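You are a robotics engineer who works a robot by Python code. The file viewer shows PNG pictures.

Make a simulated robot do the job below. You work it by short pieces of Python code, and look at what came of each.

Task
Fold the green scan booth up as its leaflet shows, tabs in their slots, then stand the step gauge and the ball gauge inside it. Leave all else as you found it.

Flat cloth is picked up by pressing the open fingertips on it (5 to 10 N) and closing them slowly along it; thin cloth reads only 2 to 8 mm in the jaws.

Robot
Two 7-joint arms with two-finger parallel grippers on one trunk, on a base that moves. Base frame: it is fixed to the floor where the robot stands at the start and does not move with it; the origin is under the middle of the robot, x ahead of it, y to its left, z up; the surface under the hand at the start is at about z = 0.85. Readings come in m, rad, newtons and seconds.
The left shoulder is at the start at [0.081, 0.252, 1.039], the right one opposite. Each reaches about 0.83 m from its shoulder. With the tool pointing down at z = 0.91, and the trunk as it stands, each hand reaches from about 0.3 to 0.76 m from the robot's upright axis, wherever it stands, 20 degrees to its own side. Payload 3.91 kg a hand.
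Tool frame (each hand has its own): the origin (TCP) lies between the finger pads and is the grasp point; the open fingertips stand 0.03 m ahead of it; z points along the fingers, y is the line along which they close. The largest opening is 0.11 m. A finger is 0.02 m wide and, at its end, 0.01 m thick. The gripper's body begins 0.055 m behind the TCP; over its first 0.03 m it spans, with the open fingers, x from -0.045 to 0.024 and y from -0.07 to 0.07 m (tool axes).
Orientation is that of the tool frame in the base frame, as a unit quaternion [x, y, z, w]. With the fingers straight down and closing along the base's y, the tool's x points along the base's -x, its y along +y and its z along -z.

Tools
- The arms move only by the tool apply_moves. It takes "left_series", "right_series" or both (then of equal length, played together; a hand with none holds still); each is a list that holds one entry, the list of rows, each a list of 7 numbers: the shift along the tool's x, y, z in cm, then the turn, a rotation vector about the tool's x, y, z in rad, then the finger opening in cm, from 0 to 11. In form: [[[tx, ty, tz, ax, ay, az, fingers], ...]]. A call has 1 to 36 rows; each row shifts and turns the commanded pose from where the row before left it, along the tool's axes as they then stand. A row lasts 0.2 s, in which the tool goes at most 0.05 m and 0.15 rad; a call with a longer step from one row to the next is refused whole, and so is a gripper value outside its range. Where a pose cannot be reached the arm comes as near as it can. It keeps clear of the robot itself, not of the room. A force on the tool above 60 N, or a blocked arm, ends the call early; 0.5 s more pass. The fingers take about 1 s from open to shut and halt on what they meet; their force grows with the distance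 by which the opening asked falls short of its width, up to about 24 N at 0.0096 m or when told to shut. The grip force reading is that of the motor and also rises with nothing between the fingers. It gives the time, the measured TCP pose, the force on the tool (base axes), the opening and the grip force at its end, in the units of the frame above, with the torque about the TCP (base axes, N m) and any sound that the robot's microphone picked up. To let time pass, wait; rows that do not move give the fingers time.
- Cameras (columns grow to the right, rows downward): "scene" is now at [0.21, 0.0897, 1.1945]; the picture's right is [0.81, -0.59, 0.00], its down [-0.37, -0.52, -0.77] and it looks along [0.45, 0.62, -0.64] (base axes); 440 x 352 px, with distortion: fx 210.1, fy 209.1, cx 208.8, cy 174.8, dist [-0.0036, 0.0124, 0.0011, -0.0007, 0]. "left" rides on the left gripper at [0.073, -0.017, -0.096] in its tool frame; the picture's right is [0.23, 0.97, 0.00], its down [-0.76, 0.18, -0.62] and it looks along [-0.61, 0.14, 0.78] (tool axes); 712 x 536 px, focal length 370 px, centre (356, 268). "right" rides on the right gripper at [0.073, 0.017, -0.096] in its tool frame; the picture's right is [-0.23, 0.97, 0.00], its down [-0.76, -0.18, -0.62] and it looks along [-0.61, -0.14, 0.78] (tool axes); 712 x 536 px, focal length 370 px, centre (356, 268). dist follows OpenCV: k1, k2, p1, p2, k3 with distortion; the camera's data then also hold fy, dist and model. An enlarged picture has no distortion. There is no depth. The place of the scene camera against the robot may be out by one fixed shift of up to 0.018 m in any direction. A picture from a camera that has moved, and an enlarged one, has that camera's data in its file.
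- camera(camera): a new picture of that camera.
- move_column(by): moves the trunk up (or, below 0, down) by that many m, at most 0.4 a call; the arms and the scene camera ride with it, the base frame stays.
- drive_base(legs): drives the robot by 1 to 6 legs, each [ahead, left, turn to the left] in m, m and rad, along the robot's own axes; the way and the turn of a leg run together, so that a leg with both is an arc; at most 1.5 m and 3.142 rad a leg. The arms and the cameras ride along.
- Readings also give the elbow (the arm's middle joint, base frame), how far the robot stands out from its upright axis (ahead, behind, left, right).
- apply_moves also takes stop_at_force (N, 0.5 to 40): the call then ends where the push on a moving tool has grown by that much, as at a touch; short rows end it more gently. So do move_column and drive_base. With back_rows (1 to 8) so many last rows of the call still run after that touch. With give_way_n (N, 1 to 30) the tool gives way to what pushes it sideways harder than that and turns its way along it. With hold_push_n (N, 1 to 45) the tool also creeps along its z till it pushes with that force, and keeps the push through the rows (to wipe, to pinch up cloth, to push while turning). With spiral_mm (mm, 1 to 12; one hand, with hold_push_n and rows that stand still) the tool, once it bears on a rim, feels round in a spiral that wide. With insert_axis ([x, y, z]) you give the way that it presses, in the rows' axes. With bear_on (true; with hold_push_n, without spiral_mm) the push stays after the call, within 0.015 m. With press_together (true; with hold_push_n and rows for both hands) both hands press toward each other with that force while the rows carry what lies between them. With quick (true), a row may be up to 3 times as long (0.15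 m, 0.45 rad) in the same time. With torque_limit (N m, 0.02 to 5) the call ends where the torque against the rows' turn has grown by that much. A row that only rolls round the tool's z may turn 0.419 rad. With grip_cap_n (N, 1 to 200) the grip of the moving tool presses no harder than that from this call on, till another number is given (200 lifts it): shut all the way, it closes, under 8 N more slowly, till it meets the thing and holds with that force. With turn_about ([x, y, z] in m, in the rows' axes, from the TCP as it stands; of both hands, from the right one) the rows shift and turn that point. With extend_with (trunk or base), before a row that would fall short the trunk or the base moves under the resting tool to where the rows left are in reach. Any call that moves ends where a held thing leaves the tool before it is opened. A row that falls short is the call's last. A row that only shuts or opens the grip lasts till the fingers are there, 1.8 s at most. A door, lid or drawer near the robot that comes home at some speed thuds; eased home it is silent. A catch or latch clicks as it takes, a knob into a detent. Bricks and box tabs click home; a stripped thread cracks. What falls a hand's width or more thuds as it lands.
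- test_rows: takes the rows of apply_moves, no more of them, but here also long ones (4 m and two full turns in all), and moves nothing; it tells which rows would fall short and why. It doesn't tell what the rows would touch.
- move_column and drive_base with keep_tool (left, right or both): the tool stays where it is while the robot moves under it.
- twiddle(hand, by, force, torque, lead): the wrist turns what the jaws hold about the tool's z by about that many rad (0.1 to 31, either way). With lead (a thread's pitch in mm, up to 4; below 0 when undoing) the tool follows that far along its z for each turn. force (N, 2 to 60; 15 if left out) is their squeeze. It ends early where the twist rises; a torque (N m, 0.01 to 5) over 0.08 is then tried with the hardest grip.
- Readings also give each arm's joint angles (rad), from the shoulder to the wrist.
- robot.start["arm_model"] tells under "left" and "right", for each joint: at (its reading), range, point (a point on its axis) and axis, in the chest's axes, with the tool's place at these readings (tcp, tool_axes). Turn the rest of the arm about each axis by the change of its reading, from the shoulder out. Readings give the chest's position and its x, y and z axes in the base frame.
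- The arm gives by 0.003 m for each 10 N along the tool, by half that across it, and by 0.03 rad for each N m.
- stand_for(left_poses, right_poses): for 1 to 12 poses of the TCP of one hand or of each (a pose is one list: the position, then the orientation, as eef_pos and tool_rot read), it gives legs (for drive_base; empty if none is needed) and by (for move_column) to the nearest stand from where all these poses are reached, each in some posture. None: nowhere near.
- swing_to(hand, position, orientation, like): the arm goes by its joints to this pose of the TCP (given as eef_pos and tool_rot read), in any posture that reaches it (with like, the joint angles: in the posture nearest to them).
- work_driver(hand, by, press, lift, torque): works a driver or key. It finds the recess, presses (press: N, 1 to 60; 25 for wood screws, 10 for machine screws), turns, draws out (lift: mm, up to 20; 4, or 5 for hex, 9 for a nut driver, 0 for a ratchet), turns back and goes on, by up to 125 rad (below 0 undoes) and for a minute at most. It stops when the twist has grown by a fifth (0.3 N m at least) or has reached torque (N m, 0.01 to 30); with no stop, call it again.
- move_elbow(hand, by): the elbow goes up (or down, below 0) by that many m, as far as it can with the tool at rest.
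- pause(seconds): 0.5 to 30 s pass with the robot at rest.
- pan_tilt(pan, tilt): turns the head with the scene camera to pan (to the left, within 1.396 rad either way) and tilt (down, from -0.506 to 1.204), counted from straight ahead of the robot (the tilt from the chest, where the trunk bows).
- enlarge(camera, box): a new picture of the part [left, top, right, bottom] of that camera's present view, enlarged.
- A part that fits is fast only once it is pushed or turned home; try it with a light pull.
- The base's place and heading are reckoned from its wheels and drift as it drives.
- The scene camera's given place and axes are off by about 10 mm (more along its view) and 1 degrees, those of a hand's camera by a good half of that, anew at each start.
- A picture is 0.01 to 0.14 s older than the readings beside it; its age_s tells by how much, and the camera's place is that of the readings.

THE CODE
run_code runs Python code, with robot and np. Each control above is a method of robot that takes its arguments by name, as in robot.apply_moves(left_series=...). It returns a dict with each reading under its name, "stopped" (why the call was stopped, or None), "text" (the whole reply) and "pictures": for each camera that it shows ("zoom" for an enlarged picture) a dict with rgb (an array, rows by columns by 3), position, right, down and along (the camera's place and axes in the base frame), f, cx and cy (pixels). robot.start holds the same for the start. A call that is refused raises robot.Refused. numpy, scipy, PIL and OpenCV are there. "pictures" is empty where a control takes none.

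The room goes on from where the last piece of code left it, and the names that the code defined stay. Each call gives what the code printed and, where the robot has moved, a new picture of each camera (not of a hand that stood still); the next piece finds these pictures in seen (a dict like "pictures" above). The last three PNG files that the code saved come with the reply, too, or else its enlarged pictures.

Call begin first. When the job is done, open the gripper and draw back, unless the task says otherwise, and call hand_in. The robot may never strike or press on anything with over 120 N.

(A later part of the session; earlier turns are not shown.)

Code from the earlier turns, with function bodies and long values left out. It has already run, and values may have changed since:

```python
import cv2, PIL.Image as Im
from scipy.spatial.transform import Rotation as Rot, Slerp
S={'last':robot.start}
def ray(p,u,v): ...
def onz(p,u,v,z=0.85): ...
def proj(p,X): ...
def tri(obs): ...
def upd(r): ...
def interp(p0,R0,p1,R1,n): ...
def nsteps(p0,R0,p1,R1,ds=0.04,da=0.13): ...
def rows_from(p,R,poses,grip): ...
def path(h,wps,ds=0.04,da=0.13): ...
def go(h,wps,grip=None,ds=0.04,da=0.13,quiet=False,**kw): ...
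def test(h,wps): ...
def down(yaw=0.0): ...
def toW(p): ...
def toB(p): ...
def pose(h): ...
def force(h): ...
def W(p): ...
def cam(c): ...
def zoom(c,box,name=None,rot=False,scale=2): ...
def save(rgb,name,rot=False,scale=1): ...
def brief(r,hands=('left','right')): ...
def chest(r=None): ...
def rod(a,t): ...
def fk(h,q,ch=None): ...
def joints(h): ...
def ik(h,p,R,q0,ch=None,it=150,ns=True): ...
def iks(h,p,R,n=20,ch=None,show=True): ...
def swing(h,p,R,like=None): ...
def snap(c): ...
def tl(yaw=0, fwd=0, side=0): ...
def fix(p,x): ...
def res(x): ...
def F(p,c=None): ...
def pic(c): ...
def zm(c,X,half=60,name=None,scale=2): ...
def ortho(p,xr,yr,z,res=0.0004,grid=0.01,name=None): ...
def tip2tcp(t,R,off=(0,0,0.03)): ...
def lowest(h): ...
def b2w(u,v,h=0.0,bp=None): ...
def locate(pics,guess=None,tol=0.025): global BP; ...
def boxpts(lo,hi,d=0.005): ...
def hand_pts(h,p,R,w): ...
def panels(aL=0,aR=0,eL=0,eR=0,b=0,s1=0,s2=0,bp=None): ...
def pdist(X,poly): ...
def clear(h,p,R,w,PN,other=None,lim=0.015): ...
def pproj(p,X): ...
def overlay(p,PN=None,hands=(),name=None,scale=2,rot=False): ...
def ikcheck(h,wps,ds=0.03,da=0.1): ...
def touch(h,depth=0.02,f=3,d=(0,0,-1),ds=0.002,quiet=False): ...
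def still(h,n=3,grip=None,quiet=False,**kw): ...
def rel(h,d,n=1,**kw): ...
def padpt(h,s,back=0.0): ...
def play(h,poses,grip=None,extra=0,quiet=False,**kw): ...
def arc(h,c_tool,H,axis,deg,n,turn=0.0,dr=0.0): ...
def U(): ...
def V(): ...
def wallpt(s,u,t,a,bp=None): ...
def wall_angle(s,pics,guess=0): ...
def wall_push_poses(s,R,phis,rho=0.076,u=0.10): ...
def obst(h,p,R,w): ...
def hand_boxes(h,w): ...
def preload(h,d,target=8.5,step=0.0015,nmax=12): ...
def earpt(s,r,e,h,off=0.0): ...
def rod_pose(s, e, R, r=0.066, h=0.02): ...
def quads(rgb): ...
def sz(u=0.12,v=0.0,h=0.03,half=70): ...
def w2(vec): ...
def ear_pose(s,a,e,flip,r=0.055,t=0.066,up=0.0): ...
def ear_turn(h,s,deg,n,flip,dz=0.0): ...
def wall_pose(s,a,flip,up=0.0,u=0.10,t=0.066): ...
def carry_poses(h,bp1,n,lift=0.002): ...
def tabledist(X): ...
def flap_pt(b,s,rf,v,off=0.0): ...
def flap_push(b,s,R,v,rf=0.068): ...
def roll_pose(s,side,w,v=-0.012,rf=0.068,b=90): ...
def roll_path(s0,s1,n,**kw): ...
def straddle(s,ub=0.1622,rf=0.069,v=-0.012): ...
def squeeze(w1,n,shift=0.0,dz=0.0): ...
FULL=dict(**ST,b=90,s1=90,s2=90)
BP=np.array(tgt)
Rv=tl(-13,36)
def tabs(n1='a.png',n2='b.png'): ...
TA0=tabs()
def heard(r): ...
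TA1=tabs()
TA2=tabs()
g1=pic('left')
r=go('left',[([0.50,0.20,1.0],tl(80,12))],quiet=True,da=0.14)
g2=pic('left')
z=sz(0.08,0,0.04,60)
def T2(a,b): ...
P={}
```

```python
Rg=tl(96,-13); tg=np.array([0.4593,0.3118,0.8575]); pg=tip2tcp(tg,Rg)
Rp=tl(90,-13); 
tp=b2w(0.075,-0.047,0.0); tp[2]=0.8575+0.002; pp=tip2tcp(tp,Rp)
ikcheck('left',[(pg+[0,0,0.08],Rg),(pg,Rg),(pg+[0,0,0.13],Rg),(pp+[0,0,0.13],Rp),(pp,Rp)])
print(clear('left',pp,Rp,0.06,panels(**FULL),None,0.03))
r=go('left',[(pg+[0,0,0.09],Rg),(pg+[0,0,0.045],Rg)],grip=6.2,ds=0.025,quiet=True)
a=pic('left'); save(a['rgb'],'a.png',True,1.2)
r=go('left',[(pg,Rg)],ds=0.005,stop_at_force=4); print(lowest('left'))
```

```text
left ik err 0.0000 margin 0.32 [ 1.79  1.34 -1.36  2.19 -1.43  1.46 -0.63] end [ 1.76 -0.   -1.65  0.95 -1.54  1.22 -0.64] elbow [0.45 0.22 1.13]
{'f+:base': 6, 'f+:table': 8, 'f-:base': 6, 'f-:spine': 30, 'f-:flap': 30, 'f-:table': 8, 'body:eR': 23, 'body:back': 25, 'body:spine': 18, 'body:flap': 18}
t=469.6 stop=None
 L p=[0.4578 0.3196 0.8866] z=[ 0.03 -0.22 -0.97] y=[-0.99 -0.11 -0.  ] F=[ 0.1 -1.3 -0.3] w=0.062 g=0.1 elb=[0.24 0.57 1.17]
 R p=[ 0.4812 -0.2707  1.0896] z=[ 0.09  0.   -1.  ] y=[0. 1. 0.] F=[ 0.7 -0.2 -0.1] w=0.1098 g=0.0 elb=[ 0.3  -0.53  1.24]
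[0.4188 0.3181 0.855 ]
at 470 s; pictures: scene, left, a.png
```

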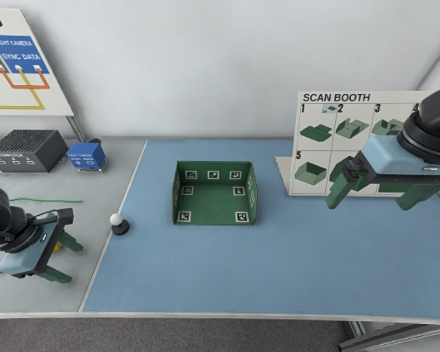

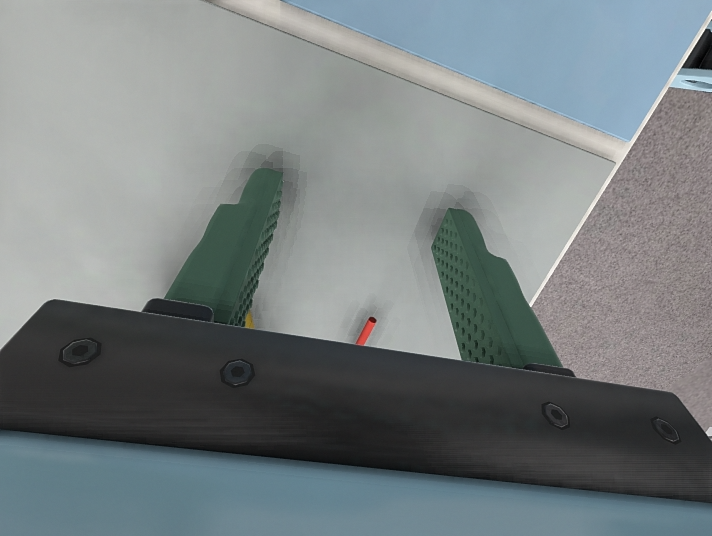

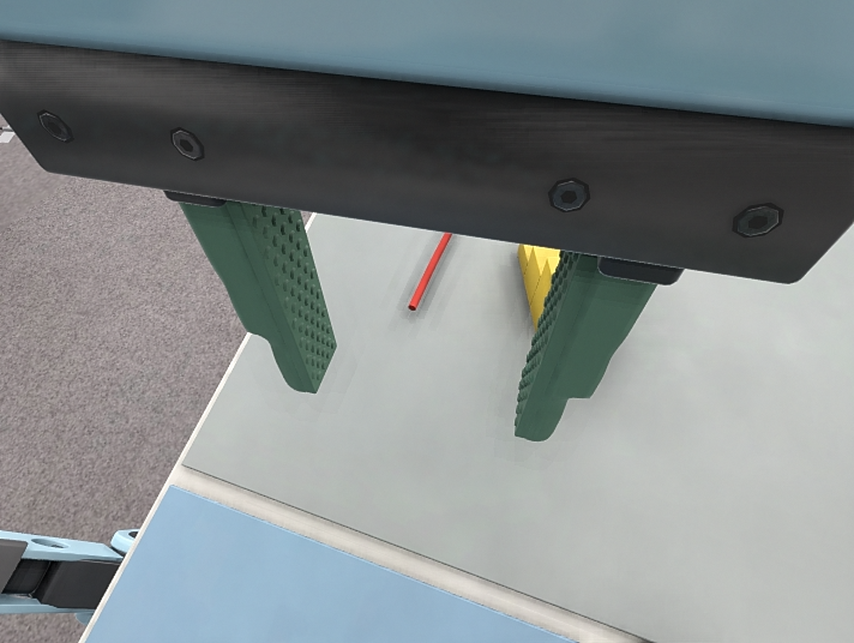

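```python
print(S['last']['text'])
p,R=pose('left')
r=go('left',[(p+[0,0,0.11],None)],ds=0.015,stop_at_force=4)
z=zm('scene',[0.49,0.34,0.87],55,'a.png',2)
g3=pic('left'); save(g3['rgb'],'b.png',False,1.5)
```

```text
clock: 469.6
left_eef_pos: [0.2593, 0.5641, 0.8866]
left_tool_rot: [0.858, -0.501, 0.099, 0.056]
left_force: [0.6, -1.2, -0.3]
left_wrist_torque: [0.01, 0.0, 0.03]
left_grip_width: 0.062
left_grasp_force: 0.1
left_joint angles: [1.819, 1.288, -1.833, 2.119, -1.66, 1.086, -0.648]
left_elbow: [-0.0358, 0.7085, 1.1712]
right_eef_pos: [0.5107, 0.0295, 1.0896]
right_tool_rot: [-0.198, 0.979, 0.01, 0.042]
right_force: [0.7, 0.1, -0.1]
right_wrist_torque: [0.0, 0.01, 0.0]
right_grip_width: 0.1098
right_grasp_force: 0.0
right_joint angles: [2.183, 1.082, -1.566, 2.175, -1.421, 1.648, -2.039]
right_elbow: [0.4476, -0.2781, 1.2366]
left joints allow a turn about the tool's z of: [2.269, -3.665]
trunk travel left (down, up): [-0.448, 0.066]
robot x, y, heading: [0.0328, 0.1213, 0.404]
stands out: [0.443, 0.28, 0.634, 0.597]
chest position: [0.0587, 0.133, 1.1972]
chest axes: [[0.8597, 0.367, -0.3552], [-0.3926, 0.9197, 0.0], [0.3266, 0.1395, 0.9348]]
head pan, tilt: [0.0, 0.75]
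stops so far: 1
t=474.4 stop=None
 L p=[0.4573 0.319  0.9965] z=[ 0.03 -0.22 -0.97] y=[-0.99 -0.11 -0.  ] F=[-0.  -0.6 -0.1] w=0.062 g=0.1 elb=[0.22 0.57 1.19]
 R p=[ 0.4811 -0.2708  1.0896] z=[ 0.09  0.   -1.  ] y=[0. 1. 0.] F=[0.4 0.5 0. ] w=0.1098 g=0.0 elb=[ 0.3  -0.53  1.24]
at 474 s; pictures: scene, left, a.png, b.png
```

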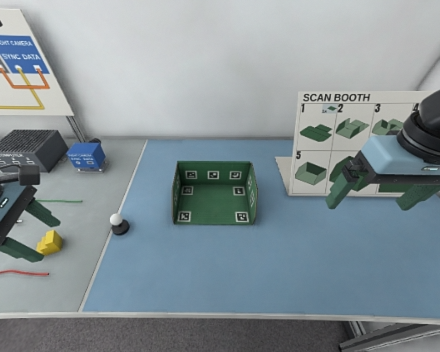

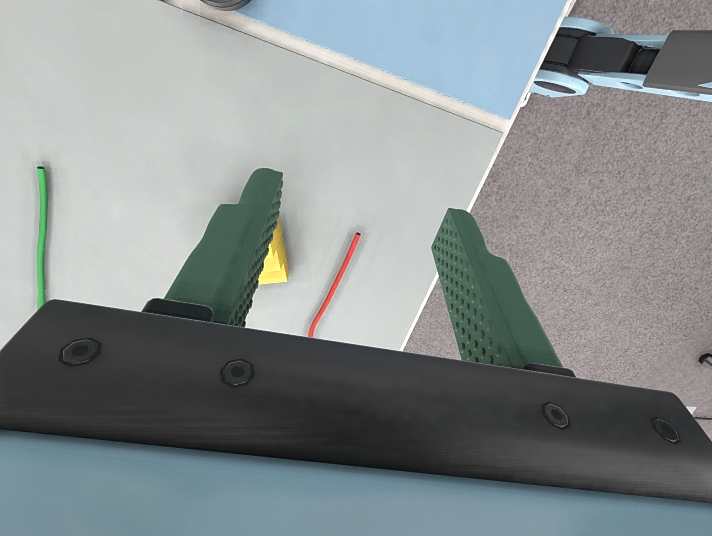

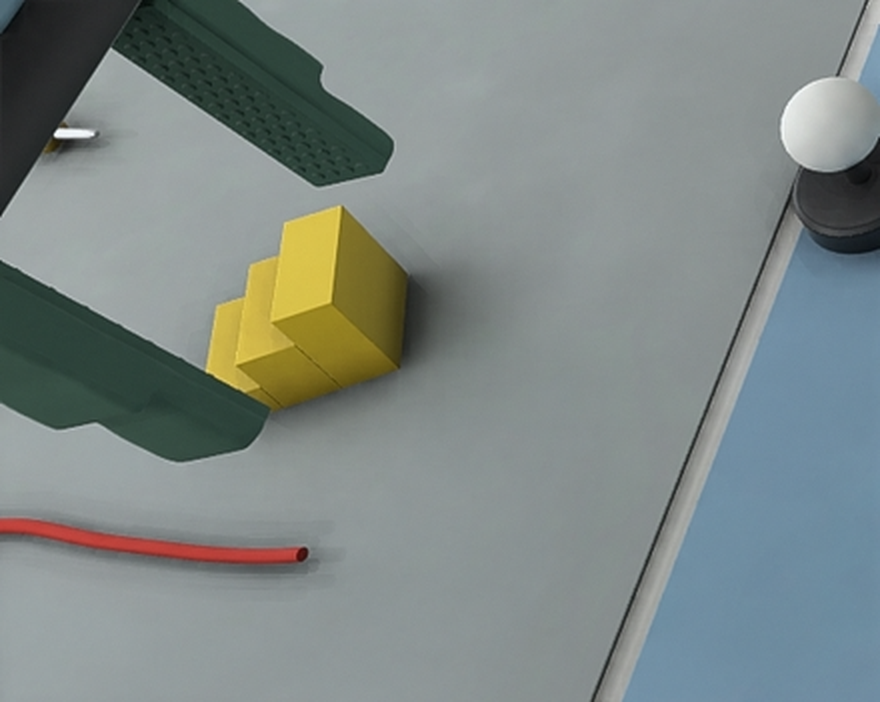

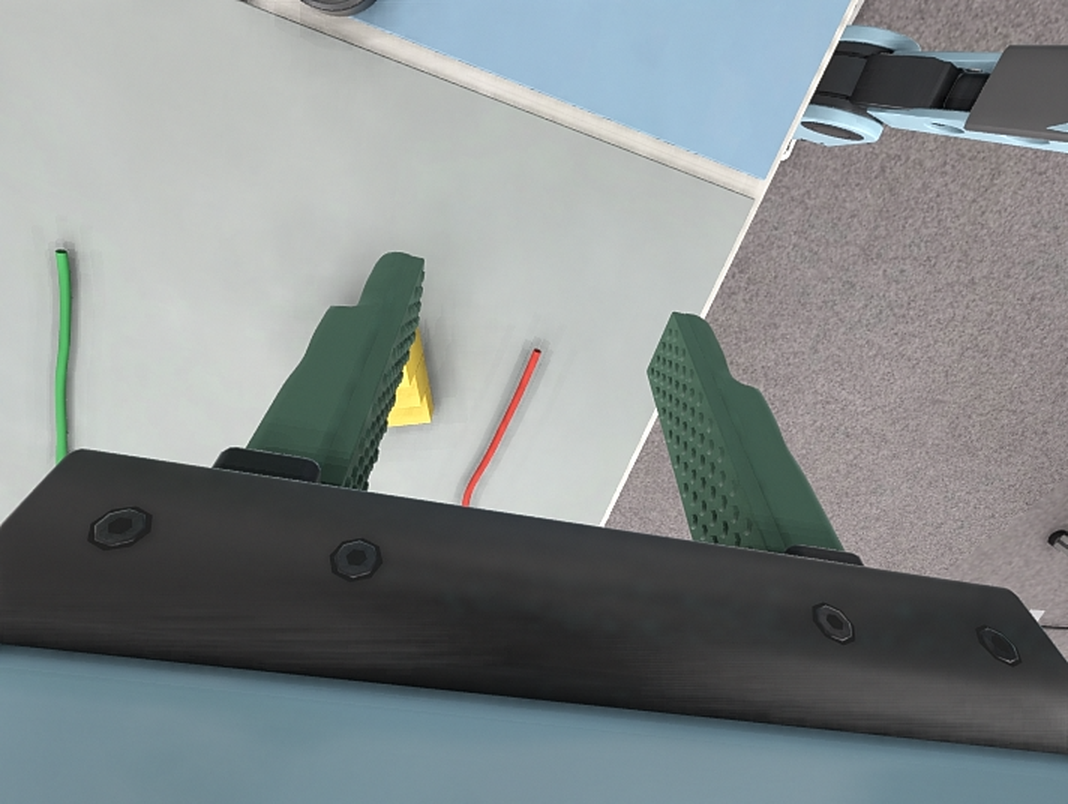

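```python
print('red end',onz(g3,537/1.5,351/1.5,0.8524),onz(z,302/2,555/2,0.8524))
Q=np.array([onz(z,u/2,v/2,0.888) for u,v in ((333,303),(271,321),(285,223),(342,206))]); print(Q)
print(onz(z,399/2,368/2,0.8495),onz(z,408/2,274/2,0.8495))
r=go('left',[([0.50,0.345,1.0],tl(108,-10))],ds=0.01,da=0.06,grip=9)
g4=pic('left'); save(g4['rgb'],'b.png',False,1.5)
```

```text
red end [0.4369 0.3602 0.8524] [0.4386 0.362  0.8524]
[[0.4979 0.3672 0.888 ]
 [0.4919 0.3825 0.888 ]
 [0.5243 0.3969 0.888 ]
 [0.5305 0.3824 0.888 ]]
[0.4965 0.3656 0.8495] [0.5287 0.3795 0.8495]
t=476.2 stop=None
 L p=[0.5028 0.3467 1.0014] z=[ 0.04 -0.17 -0.98] y=[-0.95 -0.3   0.01] F=[ 0.5 -0.6  0.5] w=0.0904 g=0.1 elb=[0.25 0.56 1.2 ]
 R p=[ 0.4812 -0.2708  1.0896] z=[ 0.09  0.   -1.  ] y=[0. 1. 0.] F=[-0.2  0.3 -0.1] w=0.1098 g=0.1 elb=[ 0.3  -0.53  1.24]
at 476 s; pictures: scene, left, b.png
```

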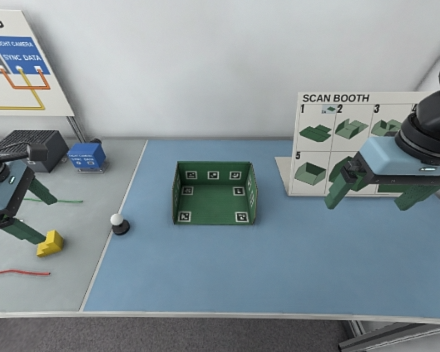

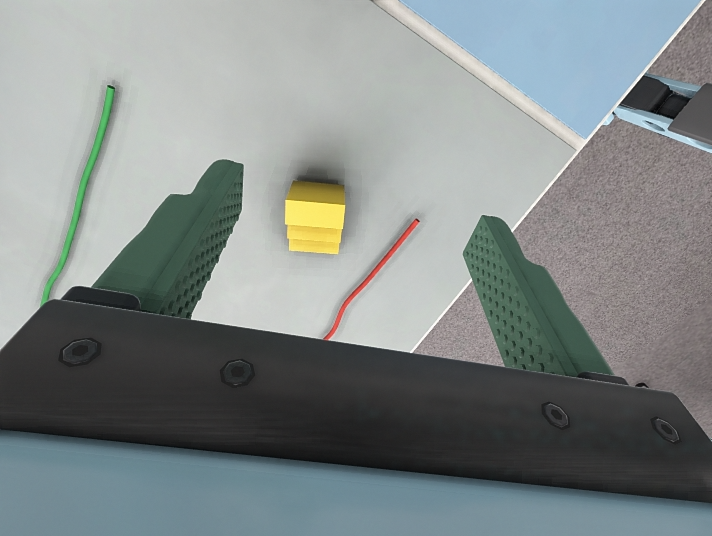

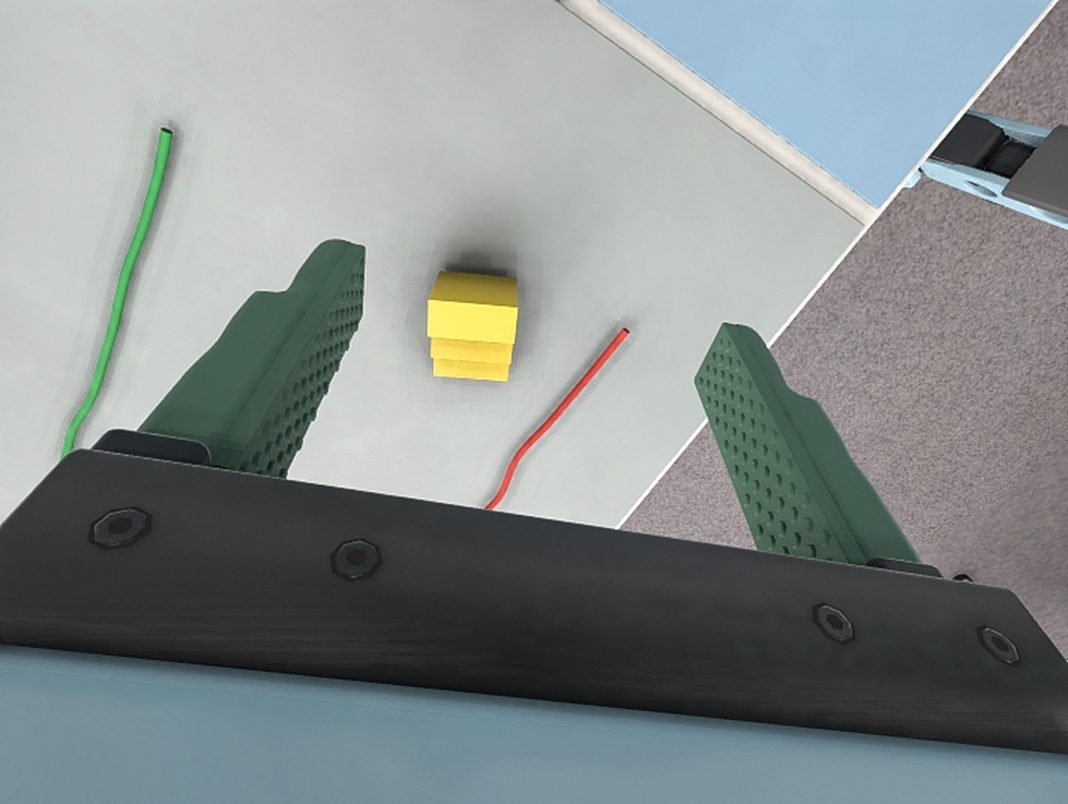

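```python
Q=np.array([onz(g4,u/1.5,v/1.5,0.888) for u,v in ((518,306),(517,343),(428,336),(428,300))]); print(Q)
d=(Q[3]+Q[2]-Q[0]-Q[1])/2; d/=np.linalg.norm(d); ya=np.degrees(np.arctan2(d[1],d[0])); n=np.array([-d[1],d[0],0]); print(ya)
tg=(Q[0]+Q[3])/2+n*0.0145; tg[2]=0.8575
Rg=tl(90+ya,-13); pg=tip2tcp(tg,Rg); print(pg)
r=go('left',[(pg+[0,0,0.085],Rg),(pg+[0,0,0.055],Rg)],grip=6.6,ds=0.008,da=0.05)
a=pic('left'); overlay(a,{'g':Q},(),'a.png',1.5)
```

```text
[[0.4955 0.365  0.888 ]
 [0.4877 0.3794 0.888 ]
 [0.5217 0.395  0.888 ]
 [0.5284 0.3808 0.888 ]]
25.121061257322282
[0.5029 0.3921 0.8867]
t=478.8 stop=None
 L p=[0.5012 0.3913 0.9415] z=[ 0.1  -0.2  -0.98] y=[-0.91 -0.42 -0.  ] F=[ 0.   0.3 -0.1] w=0.0663 g=0.0 elb=[0.22 0.57 1.18]
 R p=[ 0.4812 -0.2707  1.0896] z=[ 0.09  0.   -1.  ] y=[0. 1. 0.] F=[ 1.1 -0.3 -0.5] w=0.1098 g=0.0 elb=[ 0.3  -0.53  1.24]
at 479 s; pictures: scene, left, a.png
```

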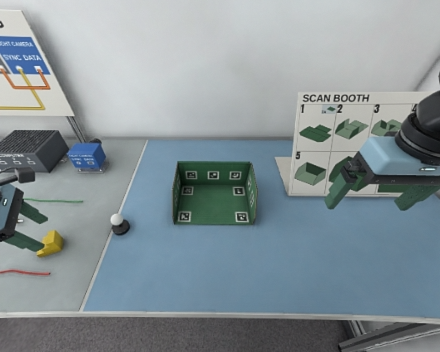

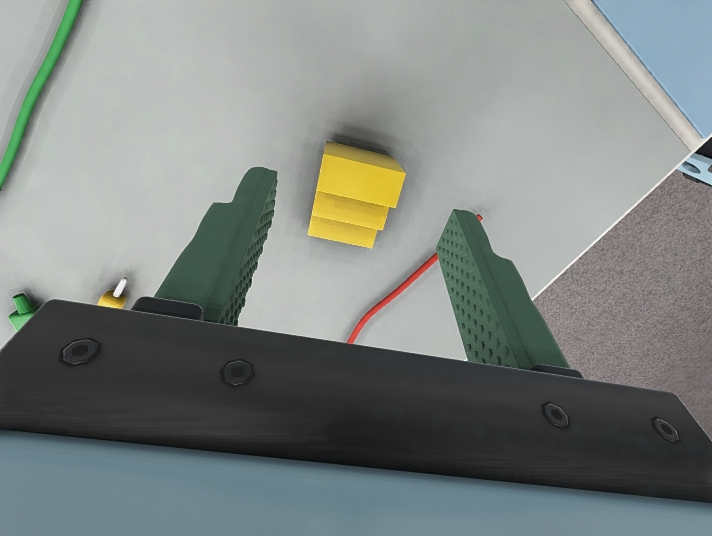

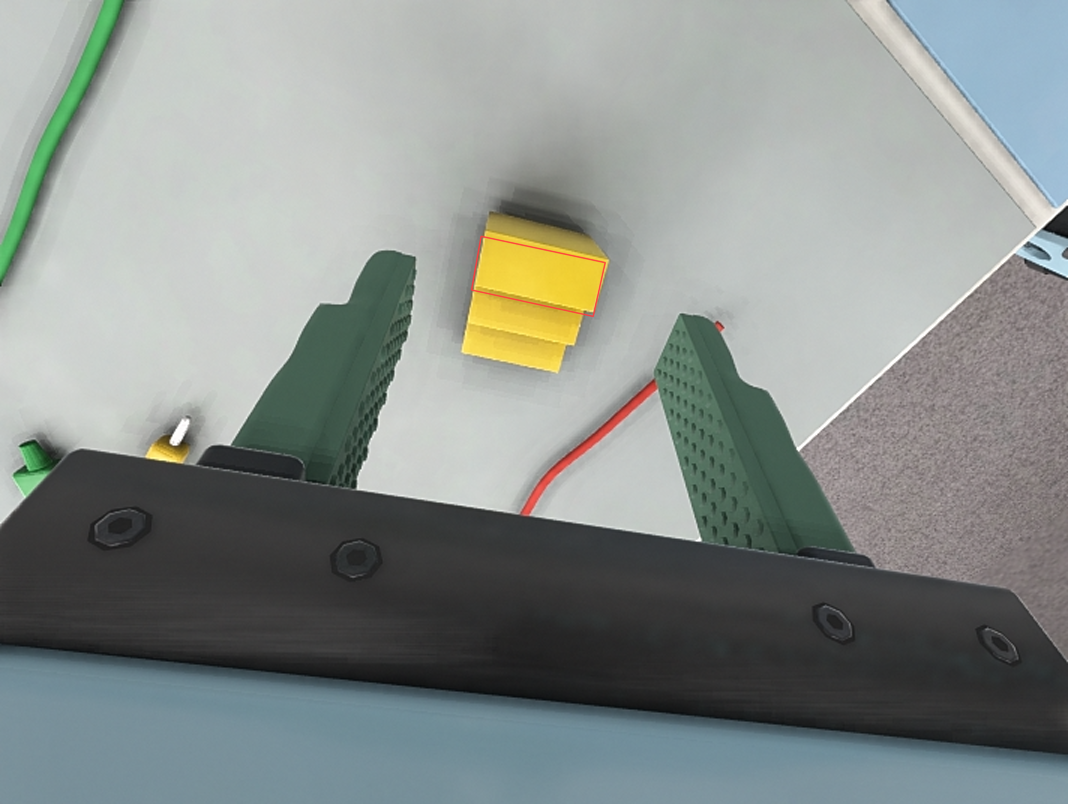

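```python
r=go('left',[(pg,Rg)],ds=0.005,stop_at_force=4)
a=pic('left'); overlay(a,{'g':Q},(),'a.png',1.2)
def yellow_c(p):
    im=p['rgb'].astype(int); m=(im[...,0]>140)&(im[...,1]>110)&(im[...,2]<im[...,0]-70); n,lab,st,ce=cv2.connectedComponentsWithStats(m.astype(np.uint8)); i=1+st[1:,4].argmax(); return ce[i],st[i,4]
c,ar=yellow_c(a); print(c,ar,proj(a,tg+[0,0,0.02]))
if np.linalg.norm(c-proj(a,tg+[0,0,0.02]))<50:
    r=still('left',7,grip=2.0,grip_cap_n=18)
```

```text
t=481.5 stop=None
 L p=[0.5031 0.3925 0.8855] z=[ 0.1  -0.2  -0.98] y=[-0.91 -0.42 -0.  ] F=[ 0.3 -0.3 -0.3] w=0.0663 g=0.2 elb=[0.23 0.57 1.18]
 R p=[ 0.4812 -0.2707  1.0896] z=[ 0.09  0.   -1.  ] y=[0. 1. 0.] F=[ 0.1  0.1 -0.3] w=0.1098 g=0.1 elb=[ 0.3  -0.53  1.24]
[365.1873 237.2978] 12443 [362.4395 240.1871]
t=484.0 stop=None
 L p=[0.503  0.3925 0.8855] z=[ 0.1  -0.21 -0.97] y=[-0.91 -0.42 -0.  ] F=[ 0.4  0.1 -0.1] w=0.0354 g=15.2 elb=[0.23 0.57 1.18]
at 484 s; pictures: scene, left, a.png
```

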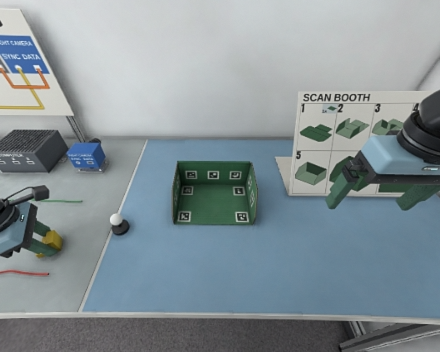

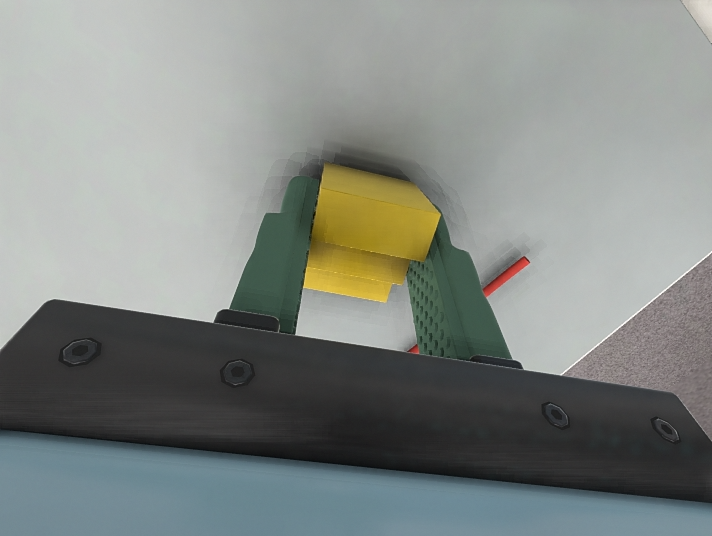

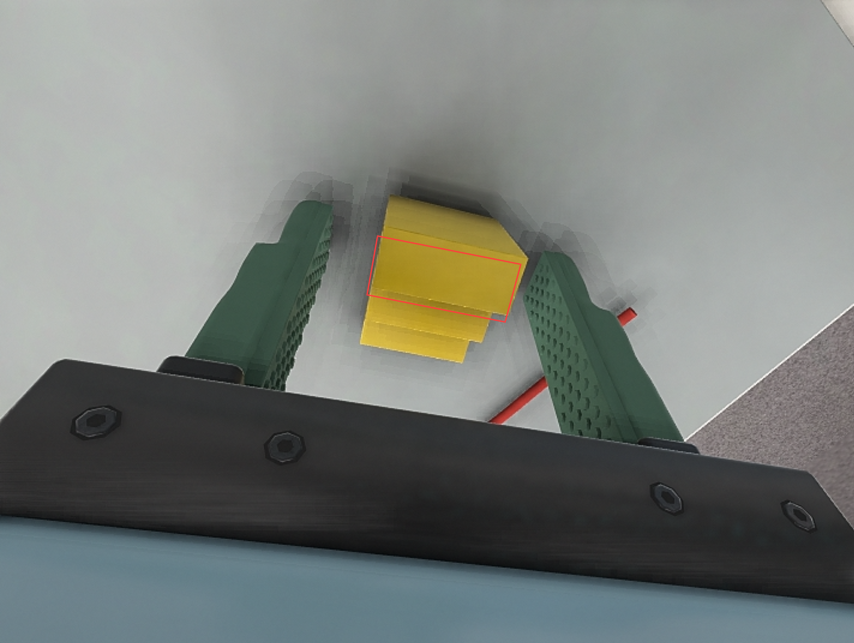

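```python
pgrip,Rgrip=pose('left')
Rp=Rot.from_euler('z',np.radians(-ya)+BP[2])*Rgrip
r=go('left',[(pgrip+[0,0,0.02],None)],ds=0.005,quiet=True,grip=1.5)
r=go('left',[(pgrip+[0,0,0.14],None)],ds=0.02)
tp=b2w(0.078,-0.050,0); pp=tip2tcp(tp,Rp); pp[2]=pgrip[2]+0.0025
r=go('left',[(np.array([0.56,0.18,pgrip[2]+0.145]),Rp),(pp+[0,0,0.135],Rp)],ds=0.02,da=0.06)
locate([sz(0.08,0,0.02,60),pic('left')])
```

```text
t=487.2 stop=None
 L p=[0.5042 0.3929 1.0238] z=[ 0.1  -0.21 -0.97] y=[-0.91 -0.42 -0.  ] F=[-0.4 -0.2 -0.2] w=0.0354 g=15.5 elb=[0.21 0.57 1.2 ]
 R p=[ 0.4813 -0.2707  1.0895] z=[ 0.09  0.   -1.  ] y=[0. 1. 0.] F=[-0.6  0.5  0.6] w=0.1098 g=0.0 elb=[ 0.3  -0.53  1.24]
t=492.6 stop=None
 L p=[ 0.6528 -0.0551  1.0209] z=[-0.   -0.23 -0.97] y=[-1. -0.  0.] F=[-0.7  0.7 -0.3] w=0.0354 g=16.6 elb=[0.46 0.23 1.2 ]
 R p=[ 0.4805 -0.2699  1.0895] z=[ 0.09  0.   -1.  ] y=[0. 1. 0.] F=[0.8 0.8 0.7] w=0.1098 g=0.1 elb=[ 0.31 -0.53  1.24]
BP [ 0.5727 -0.0106 -0.0015] deg -0.1 n 5 rms 0.0009
at 493 s; pictures: scene, left, 656_zoom.png
```

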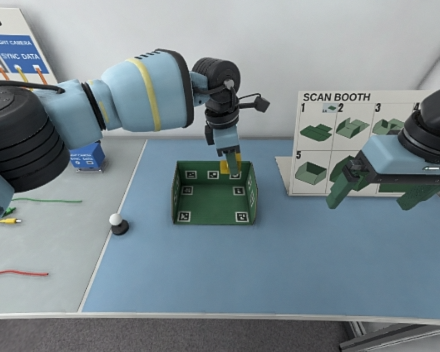

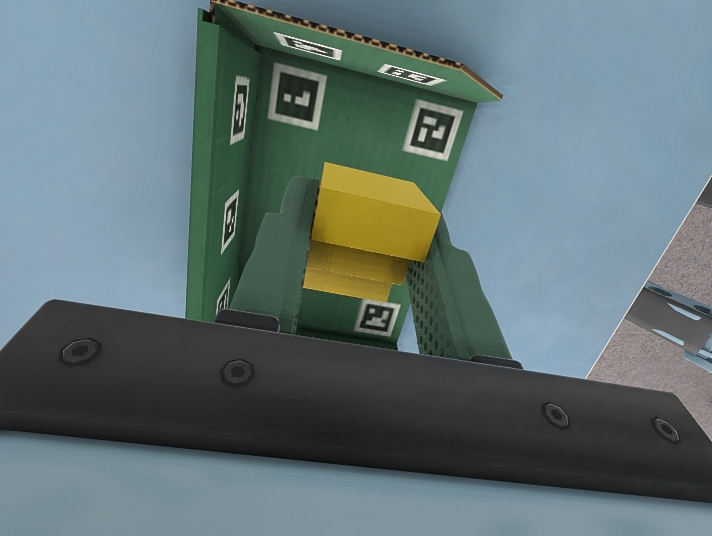

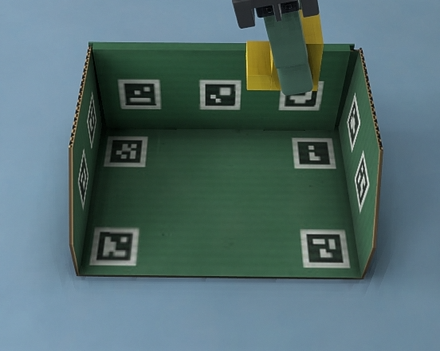

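```python
pp[0]-=0.003
print(clear('left',pp,Rp,0.055,panels(**FULL),None,0.025))
r=go('left',[(pp+[0,0,0.07],Rp)],ds=0.015,quiet=True)
r=go('left',[(pp+[0,0,0.010],Rp)],ds=0.005,stop_at_force=5,quiet=True); print(r['stopped'])
r=touch('left',depth=0.018,f=2.5,ds=0.0015)
if r['stopped']:
    r=still('left',5,grip=5.4)
    p,R=pose('left'); r=go('left',[(p+[0,0,0.05],None)],ds=0.008,quiet=True); r=go('left',[(p+[0,0.005,0.135],None),([0.59,0.17,1.02],tl(90,0))],ds=0.02)
    z=sz(0.08,0,0.03,55); locate([z]); save(z['rgb'],'a.png',False,2)
```

```text
{'f+:base': 5, 'f+:table': 7, 'f-:base': 5, 'f-:table': 7, 'body:eR': 22, 'body:back': 24, 'body:spine': 17, 'body:flap': 17}
None
t=499.3 stop=stopped in row 10 (left hand): the force on the tool changed by as much as was asked; the commanded pose now lies on the row's line, as far along as the tool got
 L p=[ 0.648  -0.0541  0.8875] z=[ 0.   -0.23 -0.97] y=[-1.  0. -0.] F=[ 0.8 -0.4  0.3] w=0.0354 g=16.0 elb=[0.45 0.22 1.14]
  >> stopped in row 10 (left hand): the force on the tool changed by as much as was asked; the commanded pose now lies on the row's line, as far along as the tool got
 lowest [ 0.6223 -0.0512  0.856 ]
t=500.7 stop=None
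 L p=[ 0.648  -0.054   0.8875] z=[ 0.   -0.23 -0.97] y=[-1.  0. -0.] F=[ 0.3  0.6 -0.7] w=0.0533 g=0.0 elb=[0.45 0.22 1.14]
t=506.3 stop=None
 L p=[0.5913 0.1704 1.0202] z=[-0.   -0.01 -1.  ] y=[-1.  0.  0.] F=[-0.6 -0.5  0.2] w=0.0533 g=0.0 elb=[0.41 0.42 1.23]
 R p=[ 0.4804 -0.2697  1.0895] z=[ 0.09  0.   -1.  ] y=[0. 1. 0.] F=[-0.3  0.1 -0.4] w=0.1098 g=0.1 elb=[ 0.31 -0.53  1.24]
BP [ 0.5735 -0.0114  0.0005] deg 0.0 n 2 rms 0.0006
at 506 s; pictures: scene, left, a.png
```

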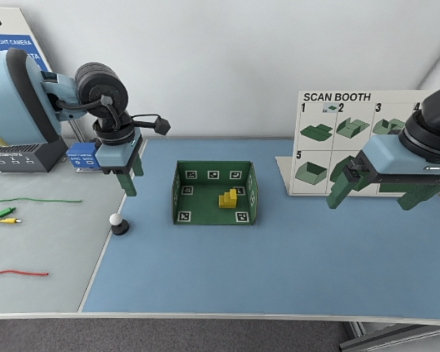

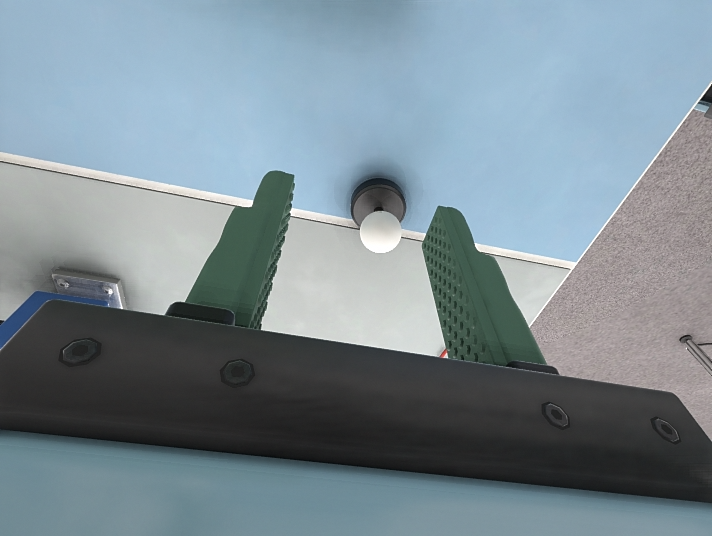

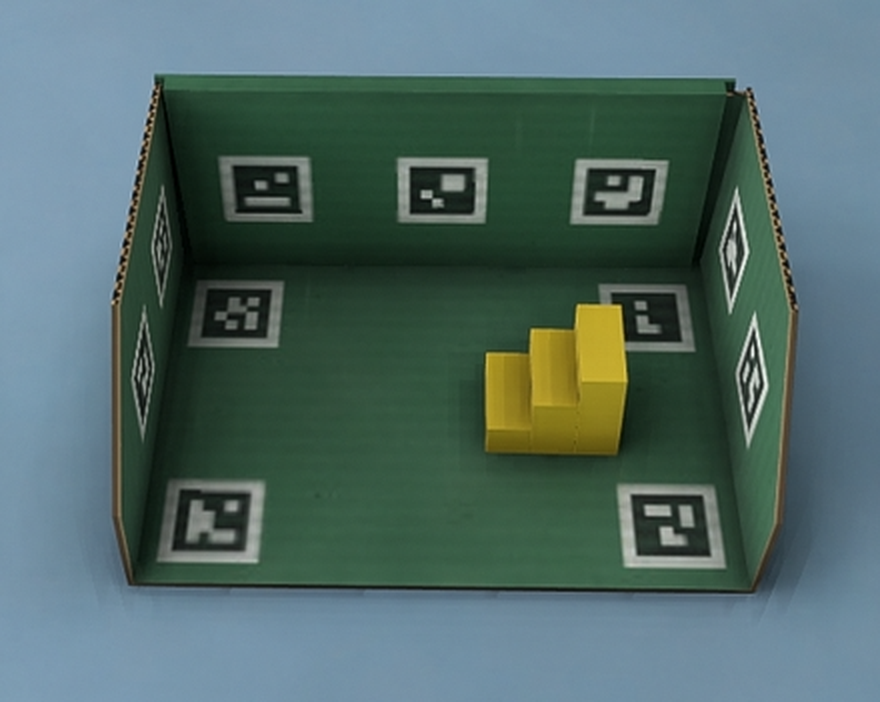

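```python
g5=pic('left')
B,e=tri([(g5,380.5,231.5),(g1,527/1.5,383/1.5),(g2,396/1.5,241/1.5)]); print(B,e)
Rb=tl(90,0); pb=np.array([B[0]-0.001,B[1]-0.001,0.8835])
r=go('left',[(pb+[0,0,0.11],Rb),(pb+[0,0,0.07],Rb)],grip=7.0,ds=0.008)
g6=pic('left')
def circ(c,r_,n=24): return np.array([c+[r_*np.cos(t),r_*np.sin(t),0] for t in np.linspace(0,2*np.pi,n,endpoint=False)])
overlay(g6,{'a':circ(np.array([pb[0],pb[1],0.860]),0.0215),'b':circ(B,0.002)},(),'a.png',1.5)
```

```text
[0.5591 0.2363 0.8907] [array([-0.8,  0.7]), array([-1.4, -1.2]), array([0.1, 1.3])]
t=509.8 stop=None
 L p=[0.5571 0.2359 0.9524] z=[-0.  0. -1.] y=[-1.  0.  0.] F=[-0.5  0.5 -0.8] w=0.0697 g=0.1 elb=[0.37 0.47 1.2 ]
 R p=[ 0.4805 -0.2697  1.0895] z=[ 0.09  0.   -1.  ] y=[0. 1. 0.] F=[-0.5 -0.6  0.1] w=0.1098 g=0.1 elb=[ 0.31 -0.53  1.23]
at 510 s; pictures: scene, left, a.png
```

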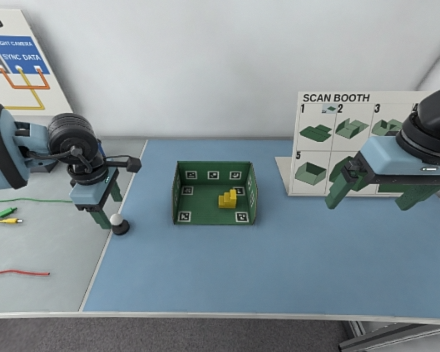

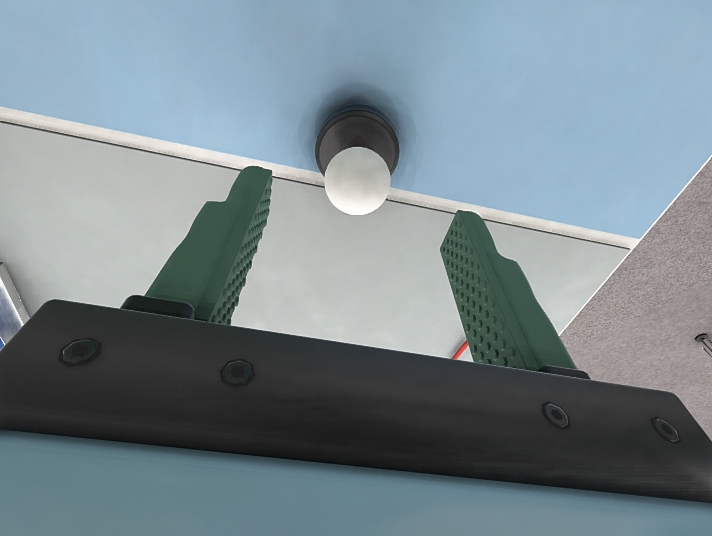

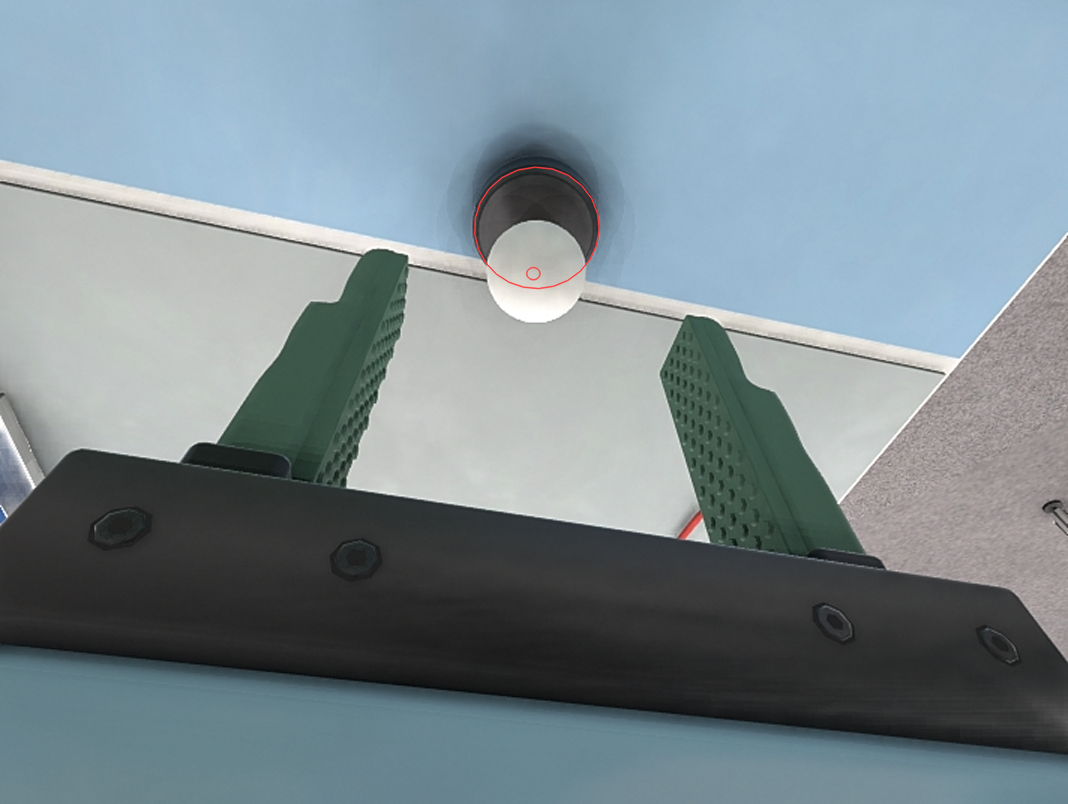

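```python
pb[2]=0.8828
r=go('left',[(pb,Rb)],ds=0.005,stop_at_force=3); print(lowest('left'))
a=pic('left'); overlay(a,{'a':circ(np.array([pb[0],pb[1],0.860]),0.0215)},(),'a.png',1.2)
uv=proj(a,B).astype(int); print(a['rgb'][uv[1],uv[0]])
if a['rgb'][uv[1],uv[0]].min()>120 and not r['stopped']:
    r=still('left',7,grip=2.5,grip_cap_n=18)
```

```text
t=513.0 stop=None
 L p=[0.5584 0.2349 0.8826] z=[ 0.  0. -1.] y=[-1. -0. -0.] F=[-0.5  0.   0.4] w=0.0697 g=0.0 elb=[0.38 0.47 1.17]
 R p=[ 0.4804 -0.2698  1.0895] z=[ 0.09  0.   -1.  ] y=[0. 1. 0.] F=[-0.  -0.1 -0.5] w=0.1098 g=0.1 elb=[ 0.31 -0.53  1.23]
[0.5155 0.2249 0.8525]
[130 131 125]
t=515.6 stop=None
 L p=[0.5581 0.2347 0.8826] z=[-0.  0. -1.] y=[-1.  0.  0.] F=[ 0.5  0.7 -0.4] w=0.0429 g=16.5 elb=[0.38 0.47 1.17]
at 516 s; pictures: scene, left, a.png
```

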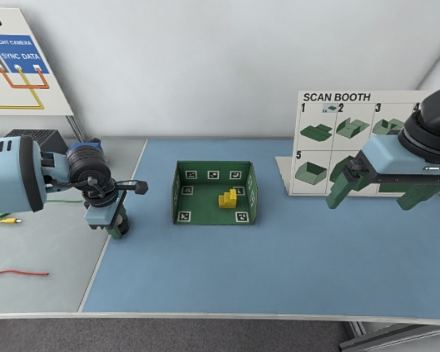

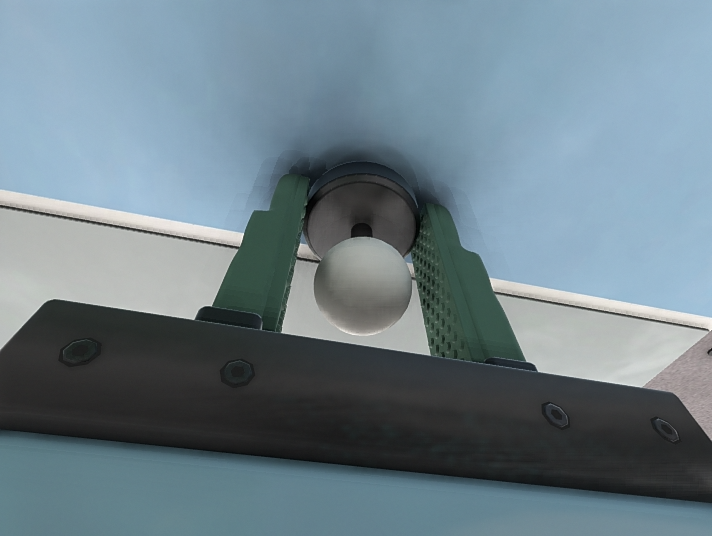

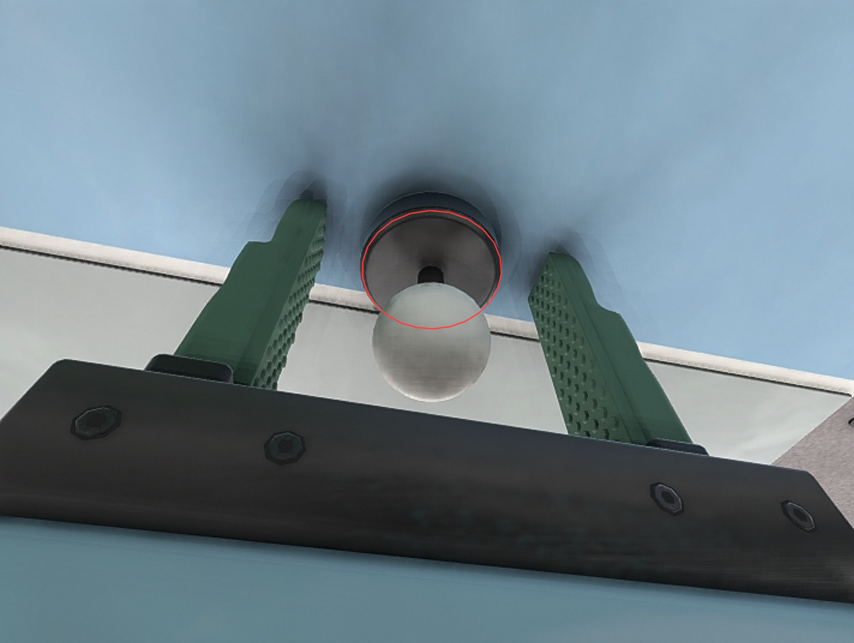

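```python
pgrip,Rgrip=pose('left'); h=0.022
tb=b2w(0.075,0.038,0); pt=np.array([tb[0],tb[1],pgrip[2]+0.002])
wp=[(pgrip+[0,0,h],Rgrip),(np.array([0.505,0.19,pgrip[2]+h]),Rgrip),(np.array([0.505,pt[1],pgrip[2]+h]),Rgrip),(pt+[0,0,h-0.002],Rgrip)]
print([clear('left',*q,0.043,panels(**FULL),None,0.015) for q in path('left',wp,0.03)][2:]); print(clear('left',pt,Rgrip,0.06,panels(**FULL),None,0.025)); ikcheck('left',wp)
r=go('left',wp[:1],ds=0.005,quiet=True); r=still('left',2)
a=pic('left'); save(a['rgb'],'a.png')
if r['left_grip_width']>0.04: r=go('left',wp[1:],ds=0.012)
```

```text
[{}, {}, {}, {}, {}, {}, {}, {}, {}, {}, {}, {}, {}]
{'f+:base': 3, 'f+:table': 5, 'f-:base': 3, 'f-:table': 5, 'body:wL': 24, 'body:eL': 22, 'body:back': 25, 'body:spine': 18, 'body:flap': 18}
left ik err 0.0000 margin 0.51 [ 1.84  0.11 -1.72  1.09 -1.58  1.38 -0.59] end [ 1.84  0.11 -1.72  1.09 -1.58  1.38 -0.59] elbow [0.46 0.26 1.15]
t=517.5 stop=None
 L p=[0.5585 0.2358 0.9042] z=[-0.  0. -1.] y=[-1.  0.  0.] F=[-0.4  0.2 -1.4] w=0.0429 g=16.5 elb=[0.38 0.47 1.18]
t=524.4 stop=None
 L p=[0.6476 0.0253 0.9047] z=[ 0.01  0.01 -1.  ] y=[-1.    0.   -0.01] F=[ 0.5  0.2 -0.7] w=0.0429 g=16.5 elb=[0.46 0.26 1.16]
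 R p=[ 0.4805 -0.2697  1.0895] z=[ 0.09  0.   -1.  ] y=[0. 1. 0.] F=[-0.5  0.2  0.2] w=0.1098 g=0.1 elb=[ 0.31 -0.53  1.23]
at 524 s; pictures: scene, left, a.png
```

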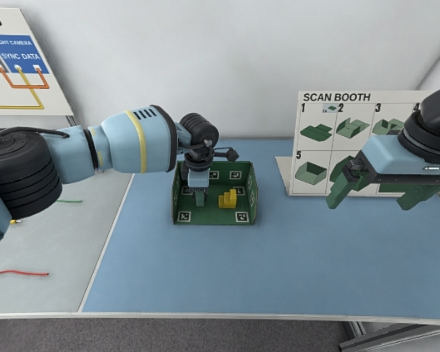

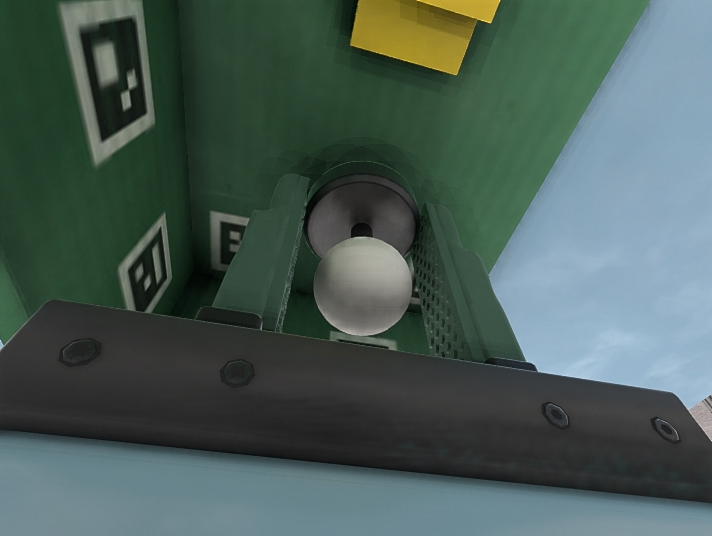

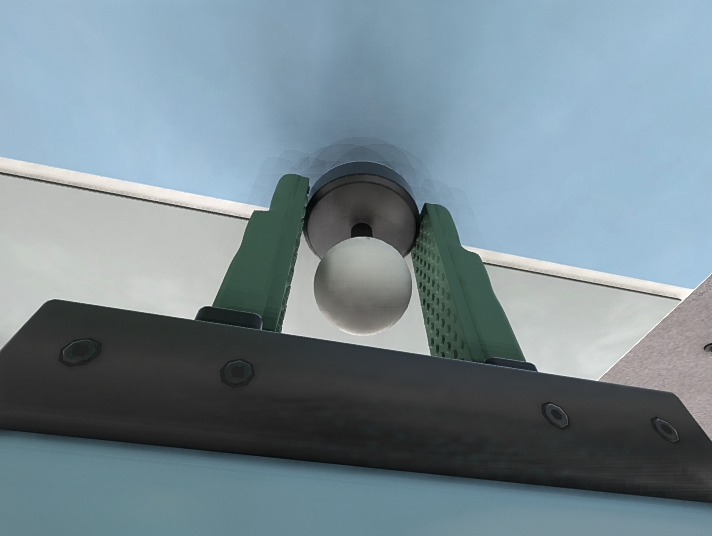

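```python
r=go('left',[(pt+[0,0,0.008],Rgrip)],ds=0.004,quiet=True)
r=touch('left',depth=0.014,f=2.5,ds=0.0012)
if r['stopped']:
    r=still('left',5,grip=6.2)
    p,R=pose('left'); r=go('left',[(p+[0,0,0.07],None)],ds=0.008,quiet=True); r=go('left',[(p+[0,0,0.135],None),([0.56,0.12,1.04],tl(45,8))],ds=0.02)
    z=sz(0.08,0,0.03,55); locate([z]); save(z['rgb'],'a.png',False,2)
```

```text
t=527.9 stop=stopped in row 9 (left hand): the force on the tool changed by as much as was asked; the commanded pose now lies on the row's line, as far along as the tool got
 L p=[0.6479 0.0261 0.8847] z=[-0.   -0.01 -1.  ] y=[-1.  0.  0.] F=[-0.3  0.4  0. ] w=0.0429 g=16.5 elb=[0.45 0.26 1.14]
  >> stopped in row 9 (left hand): the force on the tool changed by as much as was asked; the commanded pose now lies on the row's line, as far along as the tool got
 lowest [0.6774 0.0359 0.8546]
t=529.3 stop=None
 L p=[0.6479 0.0261 0.8846] z=[-0.   -0.01 -1.  ] y=[-1.  0.  0.] F=[ 0.6 -0.4 -0.6] w=0.0617 g=0.0 elb=[0.45 0.26 1.14]
t=534.3 stop=None
 L p=[0.5597 0.1199 1.0381] z=[ 0.1   0.1  -0.99] y=[-0.7   0.71  0.  ] F=[-0.6  0.8 -0.3] w=0.0617 g=0.2 elb=[0.43 0.38 1.24]
 R p=[ 0.4803 -0.2699  1.0895] z=[ 0.09  0.   -1.  ] y=[0. 1. 0.] F=[ 0.3 -0.5  0. ] w=0.1098 g=0.1 elb=[ 0.31 -0.53  1.23]
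BP [ 0.5735 -0.0115  0.0011] deg 0.1 n 2 rms 0.0006
at 534 s; pictures: scene, left, a.png
```

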